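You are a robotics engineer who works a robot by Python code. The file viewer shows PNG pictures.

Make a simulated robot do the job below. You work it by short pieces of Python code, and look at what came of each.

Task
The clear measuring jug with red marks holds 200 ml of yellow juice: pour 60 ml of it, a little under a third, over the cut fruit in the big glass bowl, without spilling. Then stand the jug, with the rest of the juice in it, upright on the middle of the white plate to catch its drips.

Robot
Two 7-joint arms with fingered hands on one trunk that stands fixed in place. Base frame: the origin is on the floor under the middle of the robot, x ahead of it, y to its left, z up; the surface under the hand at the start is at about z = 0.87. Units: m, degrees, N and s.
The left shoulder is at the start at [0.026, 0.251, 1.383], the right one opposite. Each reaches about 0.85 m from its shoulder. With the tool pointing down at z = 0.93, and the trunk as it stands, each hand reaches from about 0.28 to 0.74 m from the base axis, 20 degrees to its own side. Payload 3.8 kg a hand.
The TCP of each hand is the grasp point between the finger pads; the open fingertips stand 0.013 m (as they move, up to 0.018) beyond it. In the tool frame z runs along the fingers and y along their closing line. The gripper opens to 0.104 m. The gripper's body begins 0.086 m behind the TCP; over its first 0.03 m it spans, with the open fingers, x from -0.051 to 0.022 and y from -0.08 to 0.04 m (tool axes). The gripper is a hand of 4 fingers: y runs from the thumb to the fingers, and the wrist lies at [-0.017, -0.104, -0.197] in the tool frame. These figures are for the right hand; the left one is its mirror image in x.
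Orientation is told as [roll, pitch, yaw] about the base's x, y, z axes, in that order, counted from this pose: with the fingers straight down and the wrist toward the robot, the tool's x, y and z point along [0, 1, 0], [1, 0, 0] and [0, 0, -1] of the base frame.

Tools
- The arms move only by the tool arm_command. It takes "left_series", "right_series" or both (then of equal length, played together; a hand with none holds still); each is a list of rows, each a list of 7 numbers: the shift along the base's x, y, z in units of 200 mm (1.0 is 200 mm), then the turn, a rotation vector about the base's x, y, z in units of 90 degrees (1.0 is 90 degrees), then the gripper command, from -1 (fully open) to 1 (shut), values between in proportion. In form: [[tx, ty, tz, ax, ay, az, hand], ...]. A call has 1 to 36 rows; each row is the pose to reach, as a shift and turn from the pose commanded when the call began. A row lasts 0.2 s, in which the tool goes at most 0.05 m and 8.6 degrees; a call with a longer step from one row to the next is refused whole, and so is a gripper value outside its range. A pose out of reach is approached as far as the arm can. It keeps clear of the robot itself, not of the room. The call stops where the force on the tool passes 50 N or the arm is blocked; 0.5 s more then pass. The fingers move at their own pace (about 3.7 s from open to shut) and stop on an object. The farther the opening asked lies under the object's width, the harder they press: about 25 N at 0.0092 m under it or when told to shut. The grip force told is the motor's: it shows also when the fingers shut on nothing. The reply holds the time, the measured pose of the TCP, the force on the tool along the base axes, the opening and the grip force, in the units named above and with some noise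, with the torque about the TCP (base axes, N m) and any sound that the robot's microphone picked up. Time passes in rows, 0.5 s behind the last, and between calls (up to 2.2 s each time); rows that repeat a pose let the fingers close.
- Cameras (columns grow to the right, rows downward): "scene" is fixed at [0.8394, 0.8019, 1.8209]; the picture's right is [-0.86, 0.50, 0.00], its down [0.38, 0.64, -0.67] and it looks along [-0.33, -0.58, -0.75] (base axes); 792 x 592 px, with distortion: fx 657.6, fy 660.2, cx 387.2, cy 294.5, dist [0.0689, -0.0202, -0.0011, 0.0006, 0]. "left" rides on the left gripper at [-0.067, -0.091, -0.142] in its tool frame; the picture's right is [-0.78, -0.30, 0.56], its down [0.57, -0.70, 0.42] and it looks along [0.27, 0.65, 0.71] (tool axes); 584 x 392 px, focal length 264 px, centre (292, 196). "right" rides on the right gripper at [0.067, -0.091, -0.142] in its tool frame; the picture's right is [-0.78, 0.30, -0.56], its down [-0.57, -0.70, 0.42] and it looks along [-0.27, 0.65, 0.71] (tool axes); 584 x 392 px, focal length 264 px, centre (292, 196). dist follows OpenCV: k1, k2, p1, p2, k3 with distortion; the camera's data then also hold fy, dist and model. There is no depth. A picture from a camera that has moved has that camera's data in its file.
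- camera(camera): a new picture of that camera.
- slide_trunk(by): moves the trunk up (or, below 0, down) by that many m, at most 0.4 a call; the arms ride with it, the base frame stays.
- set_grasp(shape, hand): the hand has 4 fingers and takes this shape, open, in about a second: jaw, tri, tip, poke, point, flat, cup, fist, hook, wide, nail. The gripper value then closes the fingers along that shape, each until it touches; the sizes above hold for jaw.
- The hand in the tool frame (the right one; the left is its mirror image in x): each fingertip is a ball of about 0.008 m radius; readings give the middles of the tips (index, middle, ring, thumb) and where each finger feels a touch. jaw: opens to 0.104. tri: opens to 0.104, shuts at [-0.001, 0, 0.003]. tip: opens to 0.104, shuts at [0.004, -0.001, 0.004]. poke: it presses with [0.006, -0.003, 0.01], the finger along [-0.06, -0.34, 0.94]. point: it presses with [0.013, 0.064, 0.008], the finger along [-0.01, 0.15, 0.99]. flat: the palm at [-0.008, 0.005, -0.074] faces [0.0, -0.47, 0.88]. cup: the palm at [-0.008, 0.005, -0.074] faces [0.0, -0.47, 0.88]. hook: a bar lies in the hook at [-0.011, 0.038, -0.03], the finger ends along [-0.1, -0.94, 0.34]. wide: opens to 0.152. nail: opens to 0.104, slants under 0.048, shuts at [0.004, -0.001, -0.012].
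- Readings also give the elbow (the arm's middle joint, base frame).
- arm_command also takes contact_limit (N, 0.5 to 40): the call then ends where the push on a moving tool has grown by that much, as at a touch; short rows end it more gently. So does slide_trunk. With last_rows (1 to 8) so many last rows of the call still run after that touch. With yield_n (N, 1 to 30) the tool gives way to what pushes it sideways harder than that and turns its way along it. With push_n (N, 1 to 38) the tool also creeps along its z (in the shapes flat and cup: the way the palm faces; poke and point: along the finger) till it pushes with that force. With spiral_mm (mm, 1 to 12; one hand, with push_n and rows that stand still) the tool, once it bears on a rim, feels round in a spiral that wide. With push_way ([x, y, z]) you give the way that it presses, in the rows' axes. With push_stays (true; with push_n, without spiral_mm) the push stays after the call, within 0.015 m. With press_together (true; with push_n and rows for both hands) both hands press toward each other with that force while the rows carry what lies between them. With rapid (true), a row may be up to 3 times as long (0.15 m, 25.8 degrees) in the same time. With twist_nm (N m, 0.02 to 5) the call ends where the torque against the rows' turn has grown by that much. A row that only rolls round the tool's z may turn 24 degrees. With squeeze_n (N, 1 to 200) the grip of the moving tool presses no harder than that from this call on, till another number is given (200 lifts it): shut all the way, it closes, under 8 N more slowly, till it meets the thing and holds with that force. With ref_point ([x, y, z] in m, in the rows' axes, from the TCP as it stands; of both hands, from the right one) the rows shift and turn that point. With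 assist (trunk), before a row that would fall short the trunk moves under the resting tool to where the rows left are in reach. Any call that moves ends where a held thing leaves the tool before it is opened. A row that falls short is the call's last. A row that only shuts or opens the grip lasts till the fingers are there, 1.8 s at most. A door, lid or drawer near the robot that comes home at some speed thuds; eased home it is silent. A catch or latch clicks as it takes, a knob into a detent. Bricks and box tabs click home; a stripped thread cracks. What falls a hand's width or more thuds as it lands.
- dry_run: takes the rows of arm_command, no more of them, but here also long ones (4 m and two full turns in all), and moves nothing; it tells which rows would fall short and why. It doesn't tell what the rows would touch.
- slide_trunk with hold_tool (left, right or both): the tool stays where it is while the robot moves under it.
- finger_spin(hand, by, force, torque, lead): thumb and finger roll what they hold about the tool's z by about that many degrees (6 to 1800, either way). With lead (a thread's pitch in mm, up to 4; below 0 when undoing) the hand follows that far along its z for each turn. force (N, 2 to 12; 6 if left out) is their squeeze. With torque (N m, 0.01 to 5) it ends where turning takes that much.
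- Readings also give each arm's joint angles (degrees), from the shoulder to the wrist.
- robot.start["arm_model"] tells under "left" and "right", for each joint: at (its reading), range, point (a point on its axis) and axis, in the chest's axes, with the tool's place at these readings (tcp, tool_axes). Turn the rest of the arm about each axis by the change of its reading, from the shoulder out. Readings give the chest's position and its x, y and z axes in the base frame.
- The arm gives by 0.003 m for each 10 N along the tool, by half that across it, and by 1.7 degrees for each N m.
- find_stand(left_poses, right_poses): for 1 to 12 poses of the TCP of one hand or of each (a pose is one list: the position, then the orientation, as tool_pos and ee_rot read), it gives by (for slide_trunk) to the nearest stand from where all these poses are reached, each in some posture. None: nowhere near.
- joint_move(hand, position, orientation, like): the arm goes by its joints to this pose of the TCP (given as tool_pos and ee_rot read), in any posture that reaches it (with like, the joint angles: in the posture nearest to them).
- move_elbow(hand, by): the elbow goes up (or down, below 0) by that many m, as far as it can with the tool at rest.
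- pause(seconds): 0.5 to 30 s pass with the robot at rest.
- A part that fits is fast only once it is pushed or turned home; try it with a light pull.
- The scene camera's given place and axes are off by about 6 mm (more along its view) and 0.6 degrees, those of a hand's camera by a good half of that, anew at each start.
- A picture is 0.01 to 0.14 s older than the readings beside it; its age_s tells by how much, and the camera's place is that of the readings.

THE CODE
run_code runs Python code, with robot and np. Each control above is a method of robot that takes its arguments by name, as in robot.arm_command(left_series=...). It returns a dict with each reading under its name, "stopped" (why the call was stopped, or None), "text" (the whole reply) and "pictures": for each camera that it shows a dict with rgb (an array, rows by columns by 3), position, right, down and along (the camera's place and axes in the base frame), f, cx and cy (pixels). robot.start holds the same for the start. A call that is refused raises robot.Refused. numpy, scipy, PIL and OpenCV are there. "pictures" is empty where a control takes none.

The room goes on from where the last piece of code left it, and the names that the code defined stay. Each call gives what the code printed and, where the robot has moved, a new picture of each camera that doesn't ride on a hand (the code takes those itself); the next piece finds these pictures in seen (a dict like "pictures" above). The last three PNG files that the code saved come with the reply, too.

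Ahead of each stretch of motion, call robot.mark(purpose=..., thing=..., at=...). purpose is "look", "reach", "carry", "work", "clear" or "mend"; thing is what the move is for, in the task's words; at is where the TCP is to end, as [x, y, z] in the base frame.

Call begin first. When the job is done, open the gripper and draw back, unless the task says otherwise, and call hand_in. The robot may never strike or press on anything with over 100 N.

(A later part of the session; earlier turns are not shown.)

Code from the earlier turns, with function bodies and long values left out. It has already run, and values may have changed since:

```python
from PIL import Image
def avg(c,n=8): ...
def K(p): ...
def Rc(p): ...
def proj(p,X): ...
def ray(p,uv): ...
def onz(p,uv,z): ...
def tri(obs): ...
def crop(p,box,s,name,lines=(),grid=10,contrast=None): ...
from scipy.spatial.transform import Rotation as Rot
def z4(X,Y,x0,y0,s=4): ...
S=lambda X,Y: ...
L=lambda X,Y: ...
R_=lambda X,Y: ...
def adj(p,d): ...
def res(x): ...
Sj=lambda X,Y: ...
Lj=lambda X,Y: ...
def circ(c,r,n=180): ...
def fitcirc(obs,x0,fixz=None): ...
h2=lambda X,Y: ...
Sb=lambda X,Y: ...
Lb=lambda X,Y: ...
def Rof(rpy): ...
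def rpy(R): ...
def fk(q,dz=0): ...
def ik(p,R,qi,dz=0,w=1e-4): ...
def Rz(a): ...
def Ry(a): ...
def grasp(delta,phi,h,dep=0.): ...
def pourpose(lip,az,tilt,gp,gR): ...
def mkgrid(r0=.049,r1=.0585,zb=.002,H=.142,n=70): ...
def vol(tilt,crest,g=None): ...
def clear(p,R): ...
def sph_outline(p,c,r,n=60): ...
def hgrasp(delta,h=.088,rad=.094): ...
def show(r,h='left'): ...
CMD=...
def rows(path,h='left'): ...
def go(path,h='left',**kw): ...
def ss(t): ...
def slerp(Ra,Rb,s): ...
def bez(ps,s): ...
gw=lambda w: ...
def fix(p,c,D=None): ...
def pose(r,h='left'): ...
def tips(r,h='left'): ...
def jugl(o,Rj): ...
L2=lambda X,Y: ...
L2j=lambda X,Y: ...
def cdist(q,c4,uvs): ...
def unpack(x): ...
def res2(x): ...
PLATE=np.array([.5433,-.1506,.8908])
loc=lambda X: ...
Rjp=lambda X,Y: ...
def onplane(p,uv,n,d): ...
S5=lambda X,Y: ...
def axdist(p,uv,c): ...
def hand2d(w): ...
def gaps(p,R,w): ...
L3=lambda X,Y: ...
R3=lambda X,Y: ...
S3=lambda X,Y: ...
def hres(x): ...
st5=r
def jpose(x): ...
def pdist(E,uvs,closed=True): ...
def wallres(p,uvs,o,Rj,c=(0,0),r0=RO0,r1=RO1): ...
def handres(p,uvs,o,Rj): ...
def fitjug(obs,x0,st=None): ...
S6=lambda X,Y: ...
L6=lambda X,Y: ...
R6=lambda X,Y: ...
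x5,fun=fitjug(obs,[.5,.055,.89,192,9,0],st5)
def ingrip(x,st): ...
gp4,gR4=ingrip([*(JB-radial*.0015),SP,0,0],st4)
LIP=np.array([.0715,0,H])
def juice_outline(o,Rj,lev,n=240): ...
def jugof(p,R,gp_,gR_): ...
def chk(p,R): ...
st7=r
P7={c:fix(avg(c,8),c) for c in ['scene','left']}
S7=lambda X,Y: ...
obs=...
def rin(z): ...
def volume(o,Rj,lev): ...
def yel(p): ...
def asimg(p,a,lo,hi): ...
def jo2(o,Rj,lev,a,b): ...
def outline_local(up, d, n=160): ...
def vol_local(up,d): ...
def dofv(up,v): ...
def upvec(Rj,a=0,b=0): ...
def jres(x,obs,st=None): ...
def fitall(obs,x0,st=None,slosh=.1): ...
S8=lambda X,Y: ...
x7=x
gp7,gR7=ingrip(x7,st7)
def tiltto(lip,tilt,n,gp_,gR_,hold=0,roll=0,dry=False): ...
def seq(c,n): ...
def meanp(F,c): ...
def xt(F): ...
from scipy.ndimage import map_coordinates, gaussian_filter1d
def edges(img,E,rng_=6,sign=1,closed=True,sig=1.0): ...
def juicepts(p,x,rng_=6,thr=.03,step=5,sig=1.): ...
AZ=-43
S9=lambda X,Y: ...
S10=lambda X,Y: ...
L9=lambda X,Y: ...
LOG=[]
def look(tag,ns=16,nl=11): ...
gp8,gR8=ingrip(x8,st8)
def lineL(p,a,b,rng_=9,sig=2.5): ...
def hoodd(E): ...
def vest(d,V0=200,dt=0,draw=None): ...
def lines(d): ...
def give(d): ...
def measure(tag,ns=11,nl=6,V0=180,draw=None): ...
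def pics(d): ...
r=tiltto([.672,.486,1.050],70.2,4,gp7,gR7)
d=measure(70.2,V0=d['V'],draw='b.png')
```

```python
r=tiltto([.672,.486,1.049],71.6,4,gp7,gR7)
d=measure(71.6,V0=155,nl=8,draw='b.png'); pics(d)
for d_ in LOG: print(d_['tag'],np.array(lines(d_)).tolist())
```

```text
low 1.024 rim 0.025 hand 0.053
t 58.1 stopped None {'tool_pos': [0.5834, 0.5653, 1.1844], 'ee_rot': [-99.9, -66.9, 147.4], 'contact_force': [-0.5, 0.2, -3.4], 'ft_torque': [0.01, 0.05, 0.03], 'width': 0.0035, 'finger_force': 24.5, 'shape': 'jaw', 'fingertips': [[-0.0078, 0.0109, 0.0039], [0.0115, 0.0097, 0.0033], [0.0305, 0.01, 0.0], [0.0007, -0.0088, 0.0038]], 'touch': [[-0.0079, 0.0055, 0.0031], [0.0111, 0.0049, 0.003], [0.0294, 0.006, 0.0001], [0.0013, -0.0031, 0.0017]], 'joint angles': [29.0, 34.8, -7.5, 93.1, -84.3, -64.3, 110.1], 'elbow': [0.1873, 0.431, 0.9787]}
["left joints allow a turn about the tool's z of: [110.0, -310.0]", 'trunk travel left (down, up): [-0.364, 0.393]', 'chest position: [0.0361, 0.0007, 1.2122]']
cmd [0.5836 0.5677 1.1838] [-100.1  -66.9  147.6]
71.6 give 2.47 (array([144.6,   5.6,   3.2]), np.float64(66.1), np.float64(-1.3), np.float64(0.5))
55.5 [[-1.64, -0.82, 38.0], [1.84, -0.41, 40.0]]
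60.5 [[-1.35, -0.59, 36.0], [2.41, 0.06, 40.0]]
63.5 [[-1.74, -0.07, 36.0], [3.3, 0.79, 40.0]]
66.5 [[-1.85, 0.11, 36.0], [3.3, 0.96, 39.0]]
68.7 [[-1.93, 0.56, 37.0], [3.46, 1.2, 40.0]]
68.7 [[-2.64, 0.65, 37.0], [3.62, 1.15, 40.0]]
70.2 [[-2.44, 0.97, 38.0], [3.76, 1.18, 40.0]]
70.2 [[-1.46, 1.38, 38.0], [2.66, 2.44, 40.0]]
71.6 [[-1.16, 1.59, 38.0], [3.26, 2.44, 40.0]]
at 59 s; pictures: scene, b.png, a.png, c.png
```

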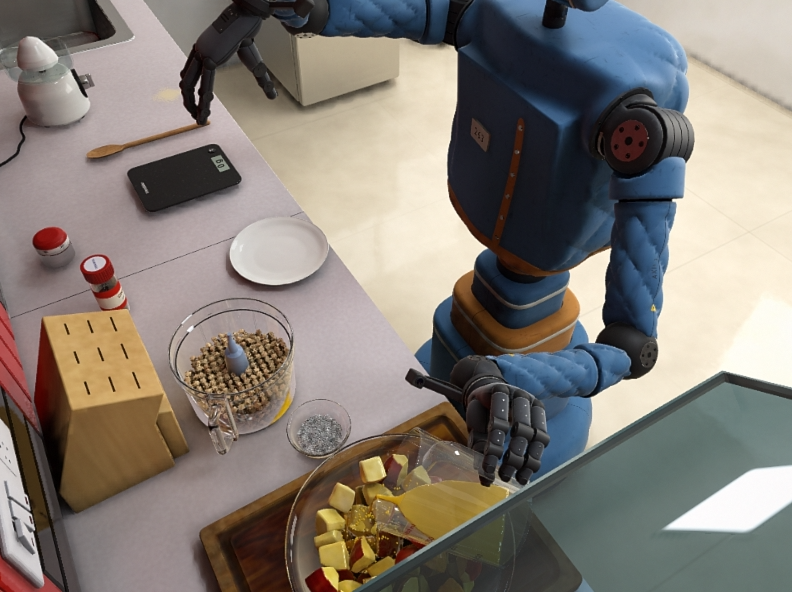

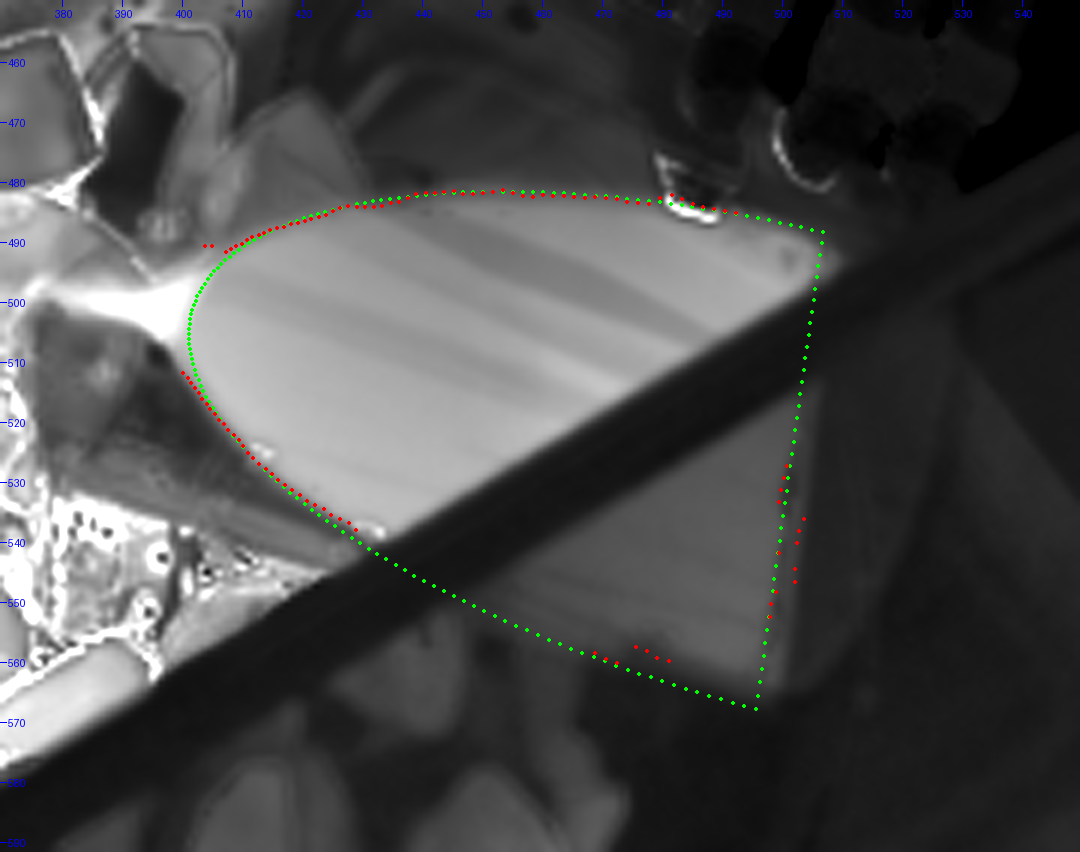

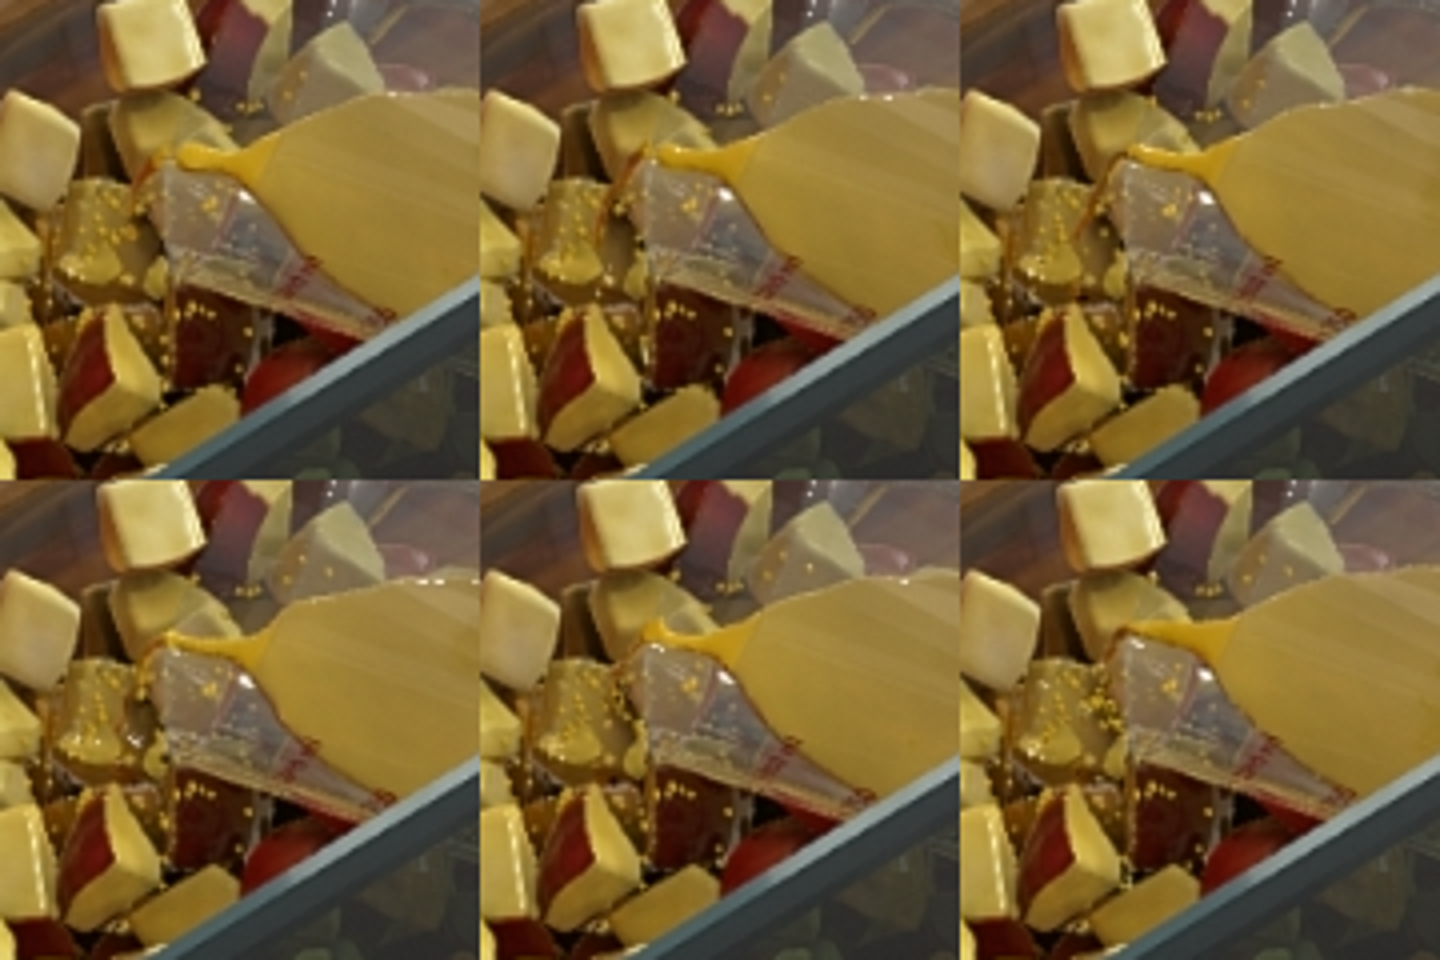

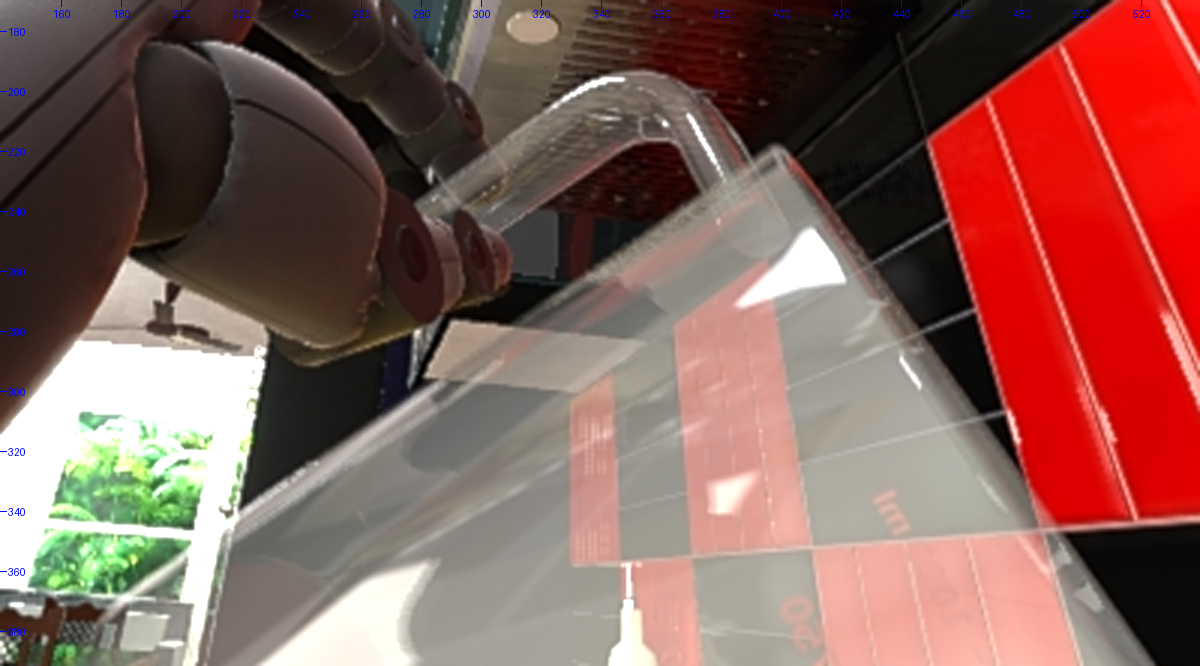

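```python
def ch(f): return np.clip((f['rgb'][480:580,470:540].astype(float)-35)/70*255,0,255).astype(np.uint8)
Image.fromarray(np.vstack([np.hstack([ch(f) for f in LOG[k]['FS'][:6]]) for k in (3,-2,-1)])).resize((1680,1200),Image.BICUBIC).save('a.png')
for d_ in LOG:
    Y=yel(d_['S']); o,Rj=jugof(*pose(d_['st']),gp8,gR8)
    pr=np.mean([map_coordinates(Y,[np.full(26,y),np.arange(494,520)+(540-y)*.12],order=1) for y in range(528,552)],0)
    print(d_['tag'],np.round(pr*100).astype(int))
```

```text
55.5 [13 13 13 13 13 13 13 13 13 13 13 13 13 13 12 12 12 12 12 13 13 12 10  9
  7  4]
60.5 [14 14 14 14 13 13 13 13 14 14 14 14 14 14 14 14 14 12 11  9  6  5  4  3
  2  2]
63.5 [15 15 15 15 15 14 14 14 14 14 14 14 14 15 14 13 11  9  6  5  4  3  3  2
  2  2]
66.5 [16 15 15 15 15 15 14 14 15 15 15 15 15 14 13 11  8  5  4  3  3  3  3  3
  3  3]
68.7 [17 17 17 17 17 17 17 17 16 16 15 14 13 11  8  6  4  3  3  3  3  3  3  3
  3  3]
68.7 [17 17 17 17 16 16 17 17 17 16 15 14 13 10  7  5  4  3  3  3  3  3  3  3
  3  3]
70.2 [18 18 18 18 18 18 18 17 16 15 14 12  9  6  4  3  3  3  3  3  3  3  3  4
  3  3]
70.2 [18 18 18 18 18 18 18 17 15 14 12 10  6  4  3  3  3  4  4  4  3  3  4  4
  4  3]
71.6 [19 19 18 18 17 15 11 11 10  8  5  4  4  4  4  4  4  4  4  4  4  4  4  3
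  3  3]
at 59 s; pictures: a.png
```

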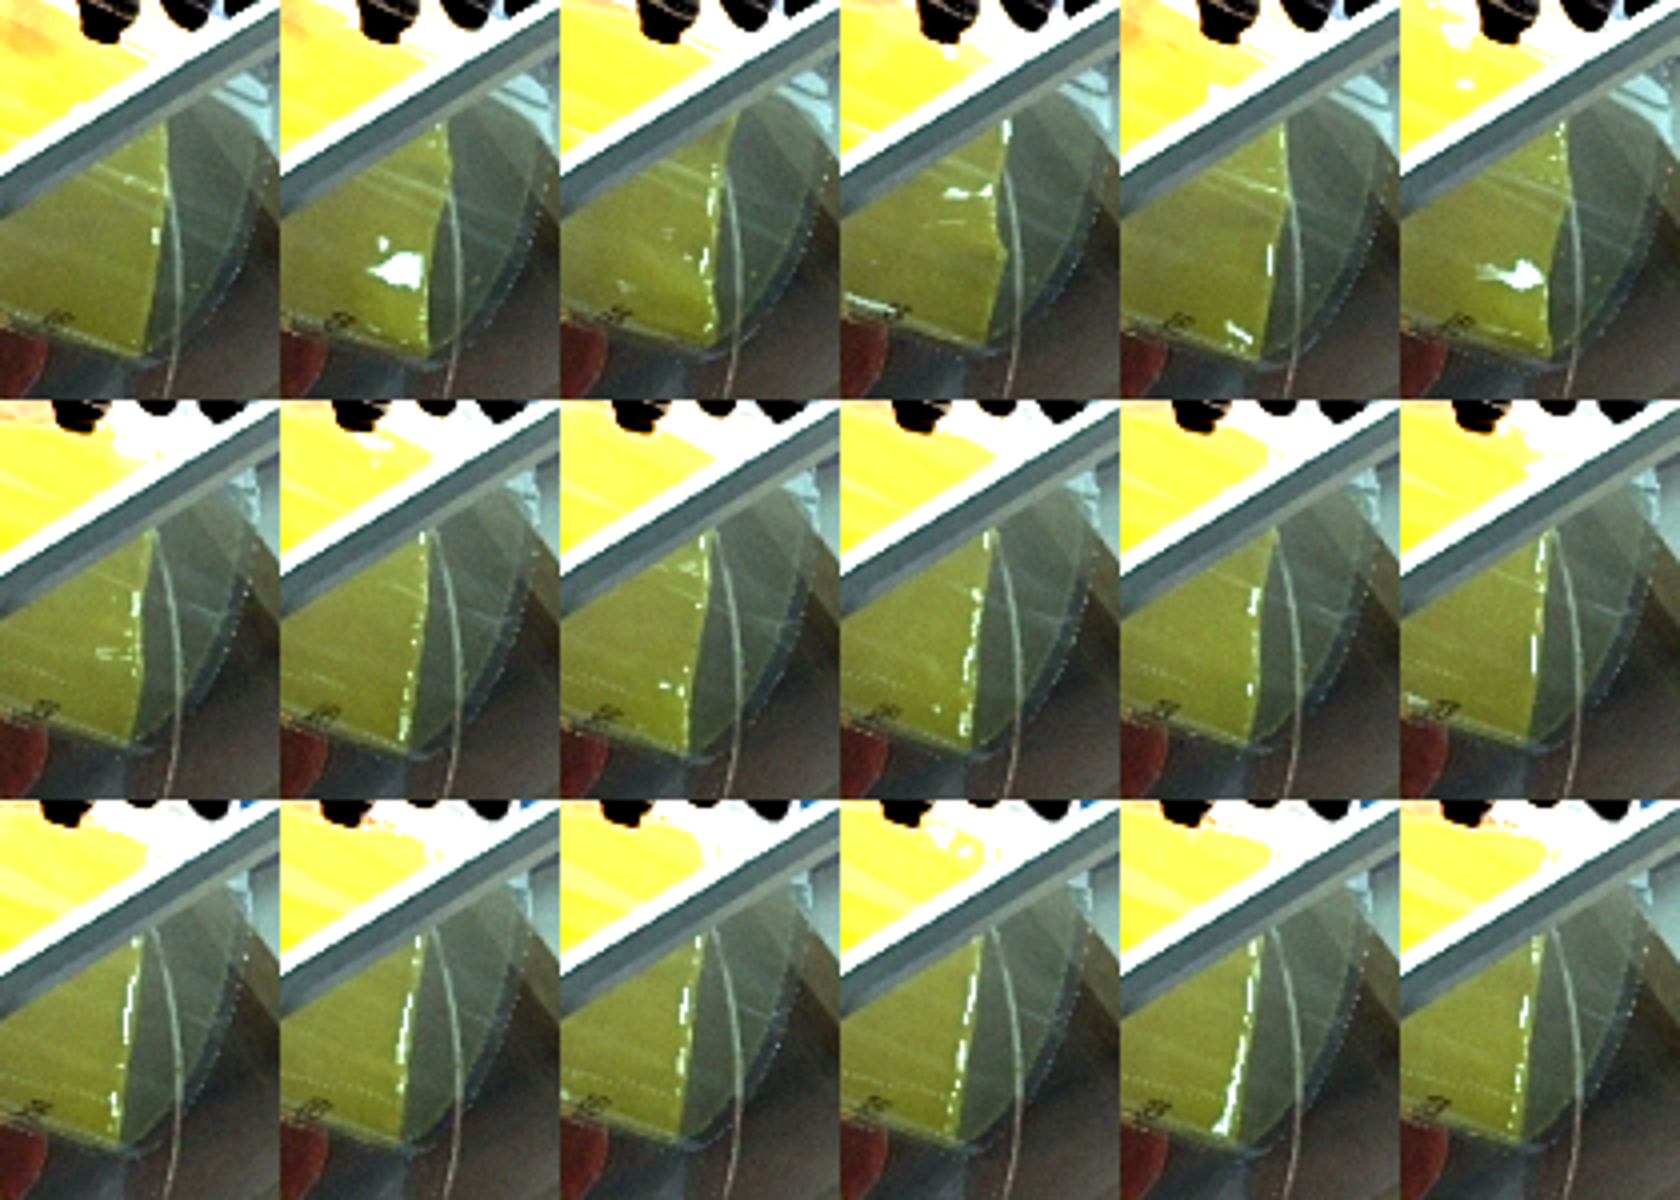

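```python
yy,xx_=np.mgrid[:592,:792]; HOOD=(yy-(372+(723-xx_)*(590-372)/(723-355)))>8
def yel(p):
    a=p['rgbf']+4; y=(a[...,1]-a[...,2])/(a[...,1]+a[...,2])
    if y.shape==HOOD.shape: y=np.where(HOOD,(a[...,1]-a[...,2])/125,y)
    return y
for d_ in LOG: print(d_['tag'],vest(d_,V0=d_.get('V',200),dt=-3.2-give(d_))[0])
r=tiltto([.672,.486,1.0485],72.3,3,gp7,gR7)
d=measure(72.3,V0=148,nl=6,ns=8,draw='b.png'); pics(d)
```

```text
55.5 [199.8   4.8   1.8]
60.5 [198.4   5.8   1.7]
63.5 [200.4   5.    2.2]
66.5 [194.8   5.8   3.1]
68.7 [184.9   7.3   3.9]
68.7 [176.1   7.3   4.2]
70.2 [164.6   5.9   2.6]
70.2 [164.1   6.    2.9]
71.6 [153.4   8.1   4.2]
low 1.025 rim 0.026 hand 0.054
t 59.8 stopped None {'tool_pos': [0.5838, 0.5644, 1.1851], 'ee_rot': [-101.0, -67.6, 148.4], 'contact_force': [-0.4, -0.1, -3.3], 'ft_torque': [0.03, 0.05, 0.02], 'width': 0.0037, 'finger_force': 24.8, 'shape': 'jaw', 'fingertips': [[-0.0078, 0.0109, 0.0039], [0.0115, 0.0097, 0.0033], [0.0305, 0.01, 0.0], [0.0007, -0.0088, 0.0038]], 'touch': [[-0.0083, 0.0055, 0.0026], [0.0108, 0.0047, 0.003], [0.03, 0.0047, -0.0002], [0.0009, -0.004, 0.0019]], 'joint angles': [29.2, 35.1, -7.8, 93.0, -84.6, -64.1, 109.9], 'elbow': [0.1892, 0.4322, 0.9804]}
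["left joints allow a turn about the tool's z of: [300.0, -310.0]", 'trunk travel left (down, up): [-0.364, 0.393]', 'chest position: [0.0361, 0.0007, 1.2122]']
cmd [0.5849 0.5666 1.1848] [-100.4  -67.6  147.9]
72.3 give 1.51 (array([137.3,   6.6,   3. ]), np.float64(67.82), np.float64(-1.1), np.float64(0.27))
at 60 s; pictures: scene, b.png, a.png, c.png
```

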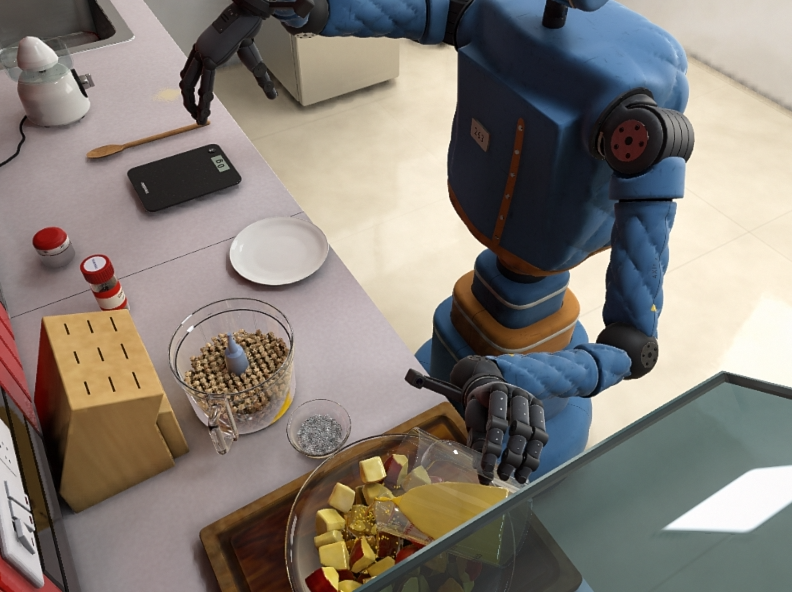

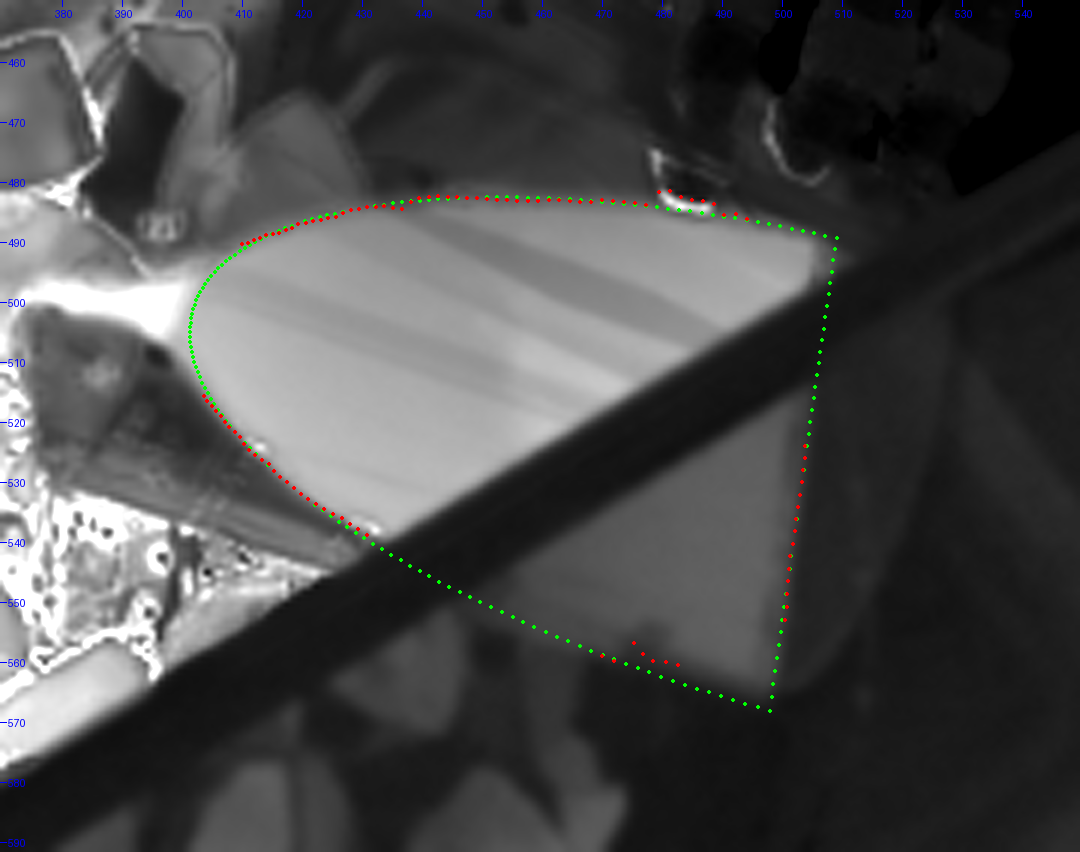

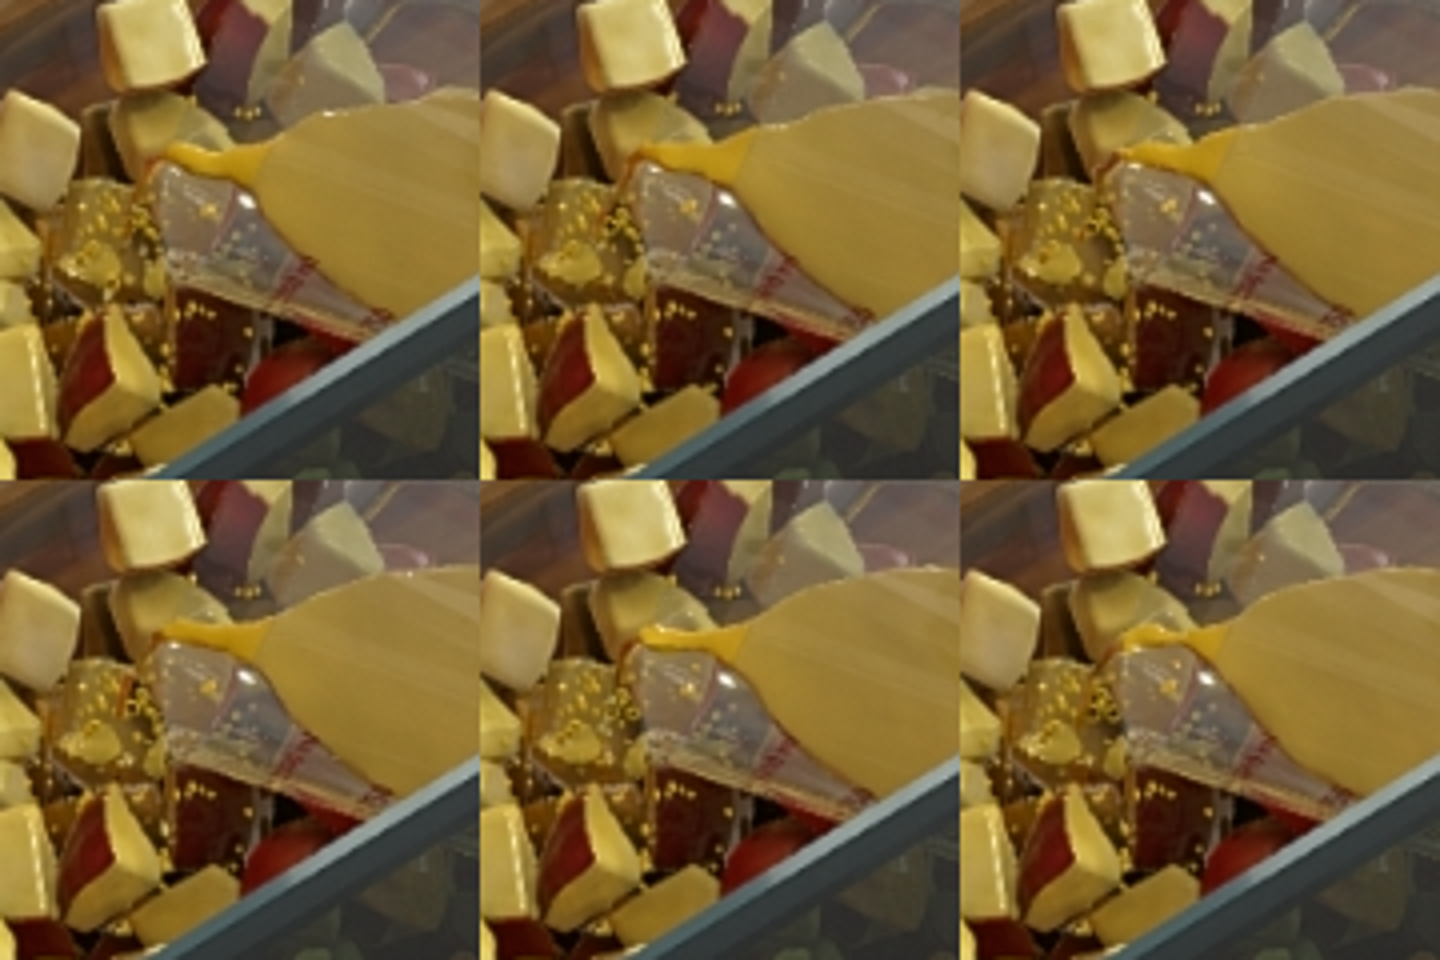

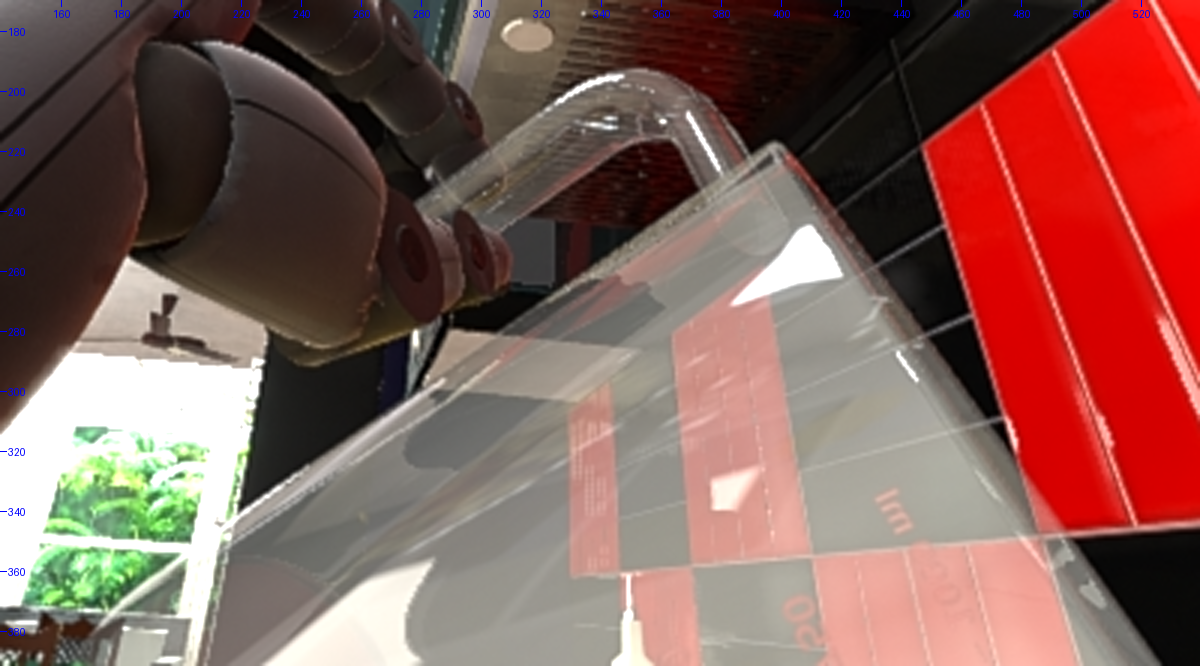

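```python
print(np.array(lines(d)).tolist(),vest(d,V0=145,dt=-3.2-2.7))
p0,Ra=CMD['left']; o,Rj=jugof(p0,Ra,gp7,gR7); l0=o+Rj@LIP
path=[]
for t_ in [70.5,67.5,64,60.3,56.6,53.2,50.2,47.8,46.3,45.7]:
    z_=np.interp(t_,[45.7,55.5,60.5,66.5,72.3],[1.122,1.090,1.074,1.058,1.0485]); li=np.array([.672,.486+(72.3-t_)/26.6*.006,z_]); Ri=Rz(AZ)@Ry(t_)
    path.append((li+Ri@(gp7-LIP),Ri@gR7,1.0))
robot.mark(purpose='work',thing='measuring jug',at=list(map(float,path[-1][0])))
r=go(path)
r=robot.pause(seconds=6); show(r); st9=r
P9={c:fix(avg(c,12),c) for c in ['scene','left']}
crop(P9['scene'],(360,380,600,592),5,'a.png',grid=20)
crop(P9['scene'],(430,470,570,592),8,'b.png',contrast=(35,110))
crop(P9['left'],(140,170,540,392),3,'c.png',grid=20)
```

```text
[[-0.53, 2.01, 39.0], [-1.47, -0.52, 40.0]] (array([144.2,   7.8,   4. ]), np.float64(66.64), np.float64(-1.1), np.float64(0.49))
t 62.7 stopped None {'tool_pos': [0.5486, 0.6053, 1.1911], 'ee_rot': [-93.7, -41.5, 142.7], 'contact_force': [-0.2, -0.3, -2.5], 'ft_torque': [0.1, 0.12, -0.03], 'width': 0.0039, 'finger_force': 25.3, 'shape': 'jaw', 'fingertips': [[-0.0079, 0.0105, 0.0031], [0.0115, 0.0097, 0.0033], [0.0305, 0.01, 0.0], [0.0001, -0.01, 0.003]], 'touch': [[-0.0079, 0.0044, 0.003], [0.011, 0.0048, 0.0032], [0.0301, 0.0057, 0.0001], [-0.001, -0.0045, 0.002]], 'joint angles': [31.3, 29.3, 0.5, 94.5, -79.5, -70.9, 120.9], 'elbow': [0.2032, 0.4089, 0.9739]}
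["left joints allow a turn about the tool's z of: [360.0, -290.0]", 'trunk travel left (down, up): [-0.364, 0.393]', 'chest position: [0.0361, 0.0007, 1.2122]']
cmd [0.5494 0.6056 1.1907] [-93.9 -41.2 142.5]
t 68.7 stopped None {'tool_pos': [0.5483, 0.6054, 1.1915], 'ee_rot': [-93.8, -41.4, 142.7], 'contact_force': [0.1, 0.1, -3.0], 'mean force': [0.0, -0.05, -3.02], 'ft_torque': [0.12, 0.09, -0.03], 'width': 0.0042, 'finger_force': 24.8, 'shape': 'jaw', 'fingertips': [[-0.0079, 0.0105, 0.0031], [0.0111, 0.0114, 0.0044], [0.0305, 0.01, 0.0], [0.0001, -0.01, 0.003]], 'touch': [[-0.008, 0.0051, 0.0019], [0.0114, 0.0044, 0.0027], [0.0296, 0.006, 0.0008], [-0.0008, -0.0033, 0.0018]], 'joint angles': [31.3, 29.2, 0.6, 94.6, -79.4, -70.9, 120.9], 'elbow': [0.2032, 0.4089, 0.9739]}
['trunk travel left (down, up): [-0.364, 0.393]', 'chest position: [0.0361, 0.0007, 1.2122]']
at 69 s; pictures: scene, a.png, b.png, c.png
```

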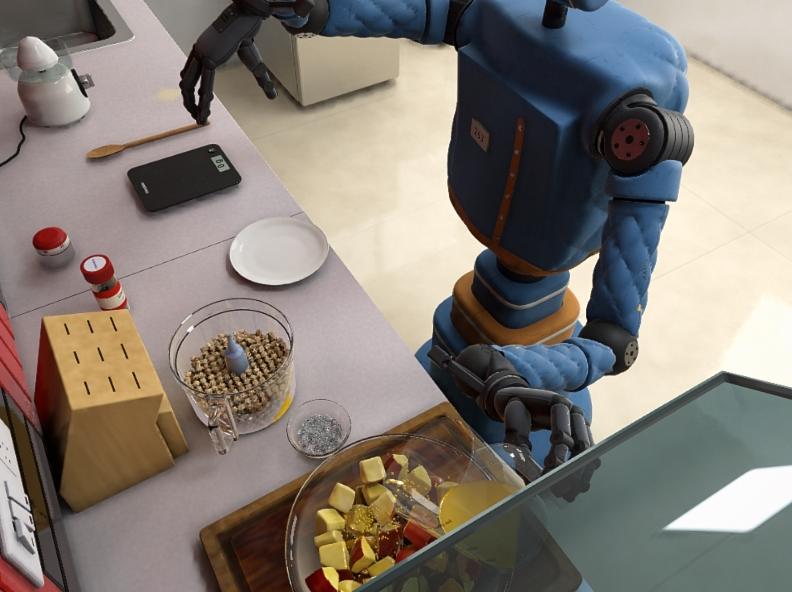

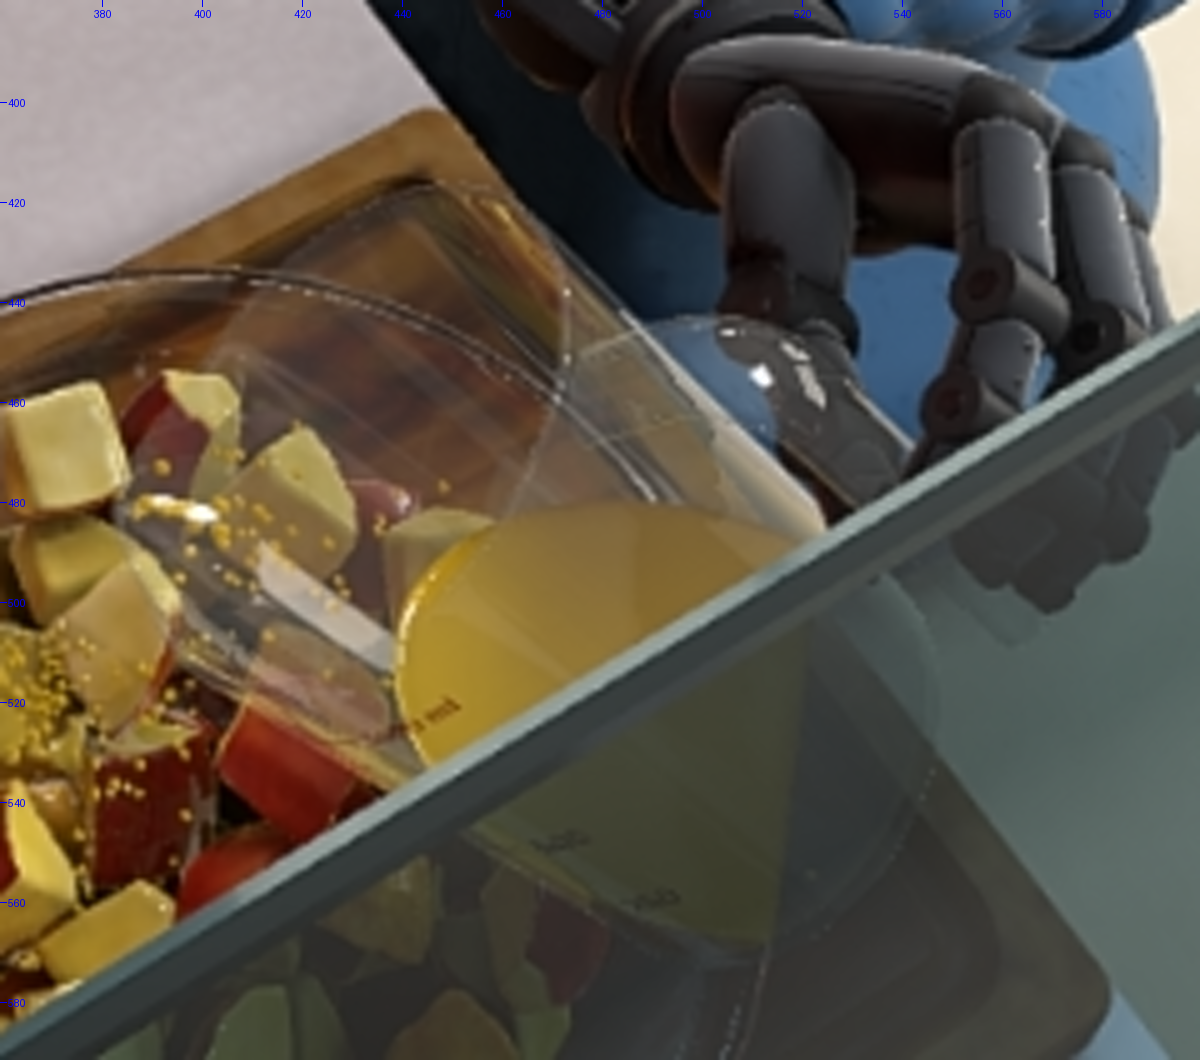

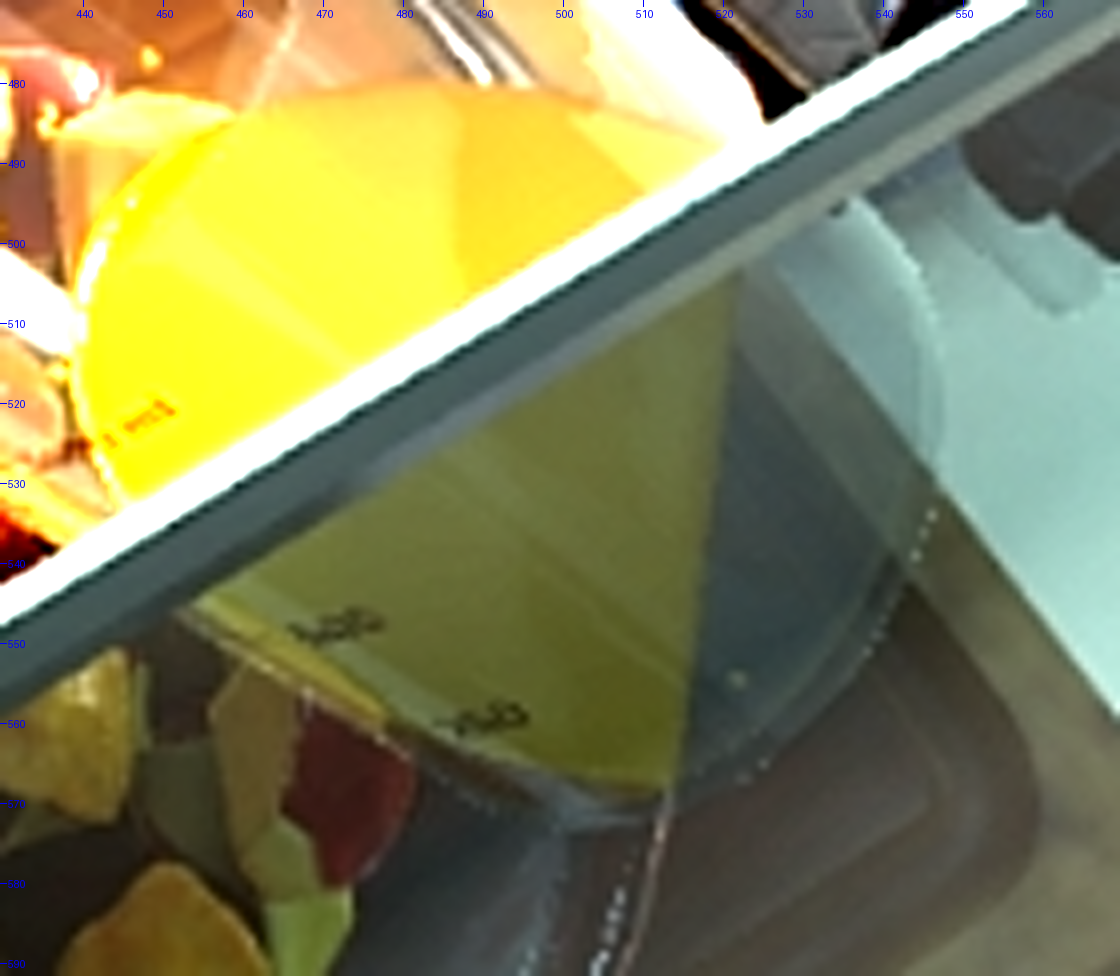

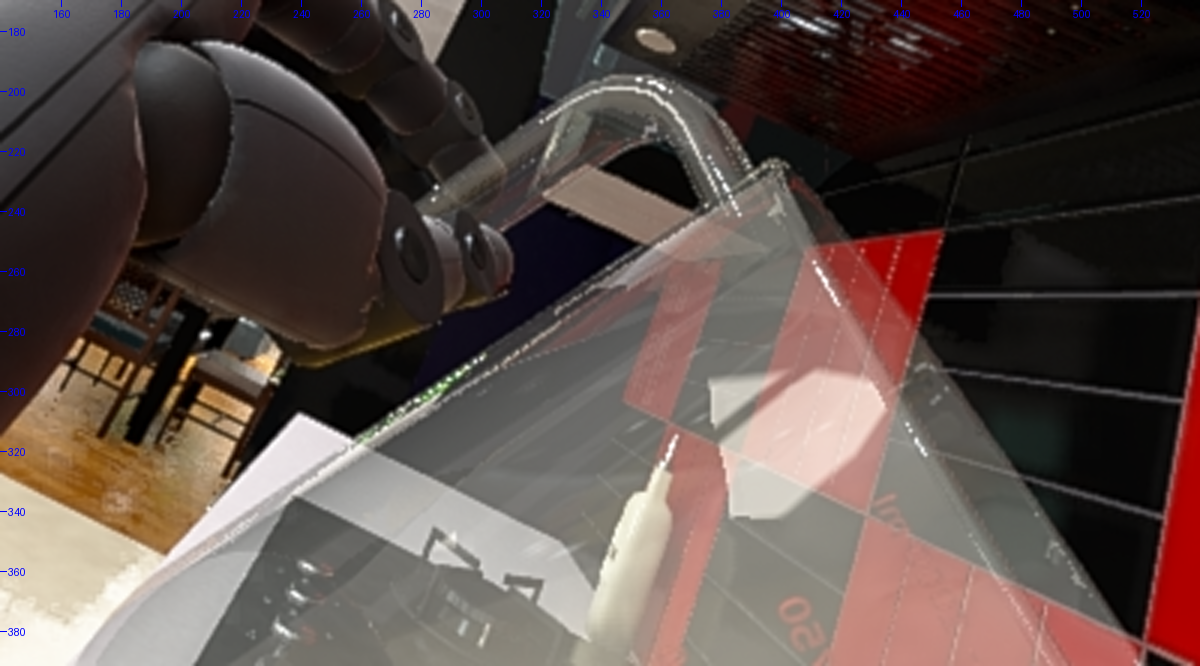

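```python
obs9=[('rim',P9['scene'],[S7(*a) for a in [(215,340),(290,250),(380,190),(460,183),(530,220),(568,295),(562,375),(520,490),(430,615),(230,697),(180,650)]],1),
('base',P9['scene'],[S8(*a) for a in [(870,210),(920,270),(945,400),(935,512),(880,635),(765,765),(620,825)]],1.5),
('wall',P9['scene'],[S7(590,270),S7(690,375),S7(790,478),S8(190,618),S8(480,812)],1),
('wall',P9['left'],[L9(*a) for a in [(240,518),(400,408),(550,306),(700,205),(760,165)]],1),
('rim',P9['left'],[L9(*a) for a in [(790,168),(930,365),(1050,535),(1130,645),(830,290),(920,445),(1020,610)]],1.5),
('handle',P9['left'],[L9(*a) for a in [(480,155),(560,100),(515,222),(600,162)]],2),
('lip',P9['scene'],S7(115,512),2)]
jp9=[S8(*a) for a in [(70,350),(95,230),(160,155),(250,108),(400,83),(520,88),(690,135),(100,470),(520,772),(620,790),(682,720),(705,540),(738,320)]]
x9,fun,sd=fitall(obs9+[('juice',P9['scene'],jp9,.7)],[*x7[:6],140,3,0],st9,10); print(np.round(x9,4),np.round(sd,3),np.round(fun,1))
jp7=[S8(*a) for a in [(55,290),(80,180),(150,105),(290,38),(440,24),(600,42),(740,88),(75,400),(130,490),(560,730),(660,738),(750,728),(790,670),(810,480),(830,260)]]
x7b,fun,sd=fitall(obs+[('juice',P7['scene'],jp7,.7)],x7,st7,10); print(np.round(x7b,4),np.round(sd,3))
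print('left ml',x9[6]/x7b[6]*200,'poured',x7b[6]-x9[6])
gp9,gR9=ingrip(x9,st9); print(gp9,Rot.from_matrix(gR9@gR4.T).as_rotvec(degrees=True),Rot.from_matrix(ingrip(x7b,st7)[1]@gR4.T).as_rotvec(degrees=True))
o,Rj=jpose(x9); print('tips in jug frame',np.round((tips(st9)-o)@Rj,4))
o,Rj=jpose(x5); print('tips in jug frame 5',np.round((tips(st5)-o)@Rj,4))
```

```text
[  0.5649   0.598    1.0747 -43.1274  44.2798   2.3692 144.6818   2.4786
  -0.0941] [0.001 0.001 0.001 0.623 0.313 0.61  2.506 0.628 0.71 ] [ 0.2  1.3  2.1  0.7 -0.3  0.6 -0.1 -0.3  0.5  0.4 -2.8  0.4  0.9  0.5
  0.8  0.4  0.2 -0.6  1.3  0.5 -0.  -2.1 -0.9 -1.9 -1.2 -0.6 -0.3 -0.2
  0.9 -0.8 -0.3  0.8 -0.1 -0.1  0.   0.4  0.6  0.7 -0.2 -0.5 -1.3 -0.8
  0.7  0.9  0.3 -1.  -1.  -1.4 -1.3 -0.3  0.7  0.2  0.   0.6 -0.   1.1
 -0.6  0.2 -0. ]
[  0.558    0.5968   1.0731 -41.9036  45.4958   1.8651 204.9571   4.4554
  -1.7718] [0.001 0.001 0.001 0.65  0.435 0.632 3.402 0.55  0.736]
left ml 141.18250648395926 poured 60.275325784719854
[-0.09395454 -0.00116075  0.07172257] [-1.60033879 -3.07174968 -4.53868557] [ 0.46047591 -4.35188279 -3.39801049]
tips in jug frame [[-0.105   0.0017  0.079 ]
 [-0.105   0.0023  0.06  ]
 [-0.1025 -0.0026  0.0408]
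 [-0.0841  0.0023  0.072 ]]
tips in jug frame 5 [[-0.1054  0.0012  0.0783]
 [-0.1033  0.0006  0.0588]
 [-0.1022 -0.0043  0.0394]
 [-0.0839  0.0023  0.0718]]
at 69 s; pictures: none, as the robot has not moved
```

```python
gRu=Rot.from_rotvec([-3,-8.5,-4.3],degrees=True).as_matrix()@gR4; gpu=np.array([-.0942,-.0013,.072])
CH=np.array(st9['chest position']); CA=np.array(st9['chest axes']).T
def carry(azp,n=34):
    p0,Ra=CMD['left']; Rj0=Ra@gRu.T; e=Rot.from_matrix(Rj0).as_euler('ZXY',degrees=True); e[0]%=360
    pe=np.array([PLATE[0],PLATE[1],.912])+Rz(azp)@gpu; path=[]
    for i in range(1,n+1):
        s_=ss((i-1)/(n-1)); sa=ss((i-3)/(n-3)); st_=ss(i/19)
        Rj=Rot.from_euler('ZXY',[e[0]+(azp-e[0])*sa,e[1]*(1-st_),e[2]*(1-st_)],degrees=True).as_matrix()
        path.append((bez([p0,[.52,.36,1.175],[.55,.02,1.13],pe],s_),Rj@gRu,1.0))
    return path
for azp in [205,220]:
    path=carry(azp); q=np.array(st9['left_joint angles'])
    for p,R,g in path[3::3]:
        q,e_=ik(p,R,q,0,w=3e-4); print(np.round(p,3),chk(p,R),np.round(q))
    p,R,_=path[-1]
    print(robot.dry_run(left_series=rows(path+[(p-[0,0,.036],R,1.),(p-[0,0,.03]-R[:,2]*.08,R,1.)]))['text'])
```

```text
[0.547 0.588 1.19 ] tilt 35-47 low 1.035 bowl 0.042 proc 0.286 | hand bowl 0.086 proc 0.452 [ 33.  24.   2.  95. -81. -71. 122.]
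[0.543 0.539 1.186] tilt 26-37 low 1.041 bowl 0.046 proc 0.243 | hand bowl 0.114 proc 0.407 [ 32.  16.   3. 103. -79. -72. 121.]
[0.539 0.464 1.179] tilt 15-26 low 1.051 bowl 0.039 proc 0.188 | hand bowl 0.133 proc 0.339 [ 30.   7.  -1. 114. -75. -76. 119.]
[0.539 0.367 1.167] tilt 4-15 low 1.060 bowl 0.084 proc 0.114 | hand bowl 0.171 proc 0.256 [ 28.   1. -10. 123. -70. -81. 120.]
[0.544 0.259 1.148] tilt 6-6 low 1.061 bowl 0.178 proc 0.075 | hand bowl 0.221 proc 0.175 [ 25.  -4. -22. 126. -64. -84. 124.]
[0.555 0.152 1.122] tilt 9-3 low 1.043 bowl 0.280 proc 0.071 | hand bowl 0.274 proc 0.114 [ 24.  -4. -32. 124. -57. -82. 129.]
[0.571 0.056 1.09 ] tilt 9-3 low 1.011 bowl 0.364 proc 0.101 | hand bowl 0.316 proc 0.083 [ 25.  -3. -39. 117. -48. -74. 134.]
[ 0.59  -0.019  1.054] tilt 9-3 low 0.975 bowl 0.421 proc 0.141 | hand bowl 0.348 proc 0.068 [ 27.  -2. -42. 107. -40. -61. 138.]
[ 0.609 -0.071  1.02 ] tilt 9-3 low 0.940 bowl 0.451 proc 0.163 | hand bowl 0.369 proc 0.071 [ 30.  -2. -43.  96. -32. -46. 137.]
[ 0.623 -0.1    0.994] tilt 9-3 low 0.915 bowl 0.465 proc 0.168 | hand bowl 0.371 proc 0.087 [ 33.  -2. -43.  87. -25. -35. 135.]
[ 0.628 -0.11   0.984] tilt 9-3 low 0.904 bowl 0.469 proc 0.169 | hand bowl 0.367 proc 0.095 [ 34.  -3. -42.  83. -22. -30. 132.]
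every row is in reach
left fingertips at the last pose, as now bent (base frame): [[0.601, -0.037, 0.966], [0.6, -0.037, 0.947], [0.595, -0.034, 0.928], [0.583, -0.046, 0.961]]
[0.547 0.588 1.19 ] tilt 35-47 low 1.035 bowl 0.042 proc 0.286 | hand bowl 0.086 proc 0.452 [ 33.  24.   2.  95. -81. -71. 122.]
[0.543 0.539 1.186] tilt 26-37 low 1.041 bowl 0.046 proc 0.244 | hand bowl 0.113 proc 0.407 [ 32.  15.   2. 103. -80. -73. 121.]
[0.539 0.464 1.179] tilt 15-26 low 1.051 bowl 0.038 proc 0.188 | hand bowl 0.133 proc 0.339 [ 31.   7.  -2. 112. -77. -77. 120.]
[0.538 0.367 1.167] tilt 4-15 low 1.060 bowl 0.081 proc 0.113 | hand bowl 0.171 proc 0.257 [ 29.  -1. -11. 120. -74. -83. 121.]
[0.543 0.261 1.148] tilt 6-6 low 1.061 bowl 0.173 proc 0.071 | hand bowl 0.222 proc 0.177 [ 27.  -5. -23. 122. -70. -88. 126.]
[0.552 0.155 1.122] tilt 9-3 low 1.043 bowl 0.276 proc 0.064 | hand bowl 0.282 proc 0.117 [ 26.  -7. -34. 119. -65. -87. 133.]
[0.566 0.063 1.09 ] tilt 9-3 low 1.011 bowl 0.361 proc 0.092 | hand bowl 0.328 proc 0.086 [ 26.  -7. -42. 112. -59. -81. 139.]
[ 0.583 -0.008  1.054] tilt 9-3 low 0.975 bowl 0.420 proc 0.135 | hand bowl 0.361 proc 0.079 [ 27.  -6. -46. 104. -53. -72. 145.]
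[ 0.599 -0.055  1.02 ] tilt 9-3 low 0.940 bowl 0.450 proc 0.162 | hand bowl 0.381 proc 0.074 [ 29.  -5. -47.  96. -48. -60. 148.]
[ 0.61  -0.081  0.994] tilt 9-3 low 0.915 bowl 0.464 proc 0.168 | hand bowl 0.391 proc 0.083 [ 30.  -5. -46.  89. -45. -50. 150.]
[ 0.615 -0.089  0.984] tilt 9-3 low 0.904 bowl 0.467 proc 0.169 | hand bowl 0.394 proc 0.088 [ 29.  -6. -45.  87. -45. -45. 149.]
every row is in reach
left fingertips at the last pose, as now bent (base frame): [[0.57, -0.026, 0.966], [0.569, -0.026, 0.947], [0.563, -0.024, 0.928], [0.554, -0.04, 0.961]]
at 69 s; pictures: scene
```

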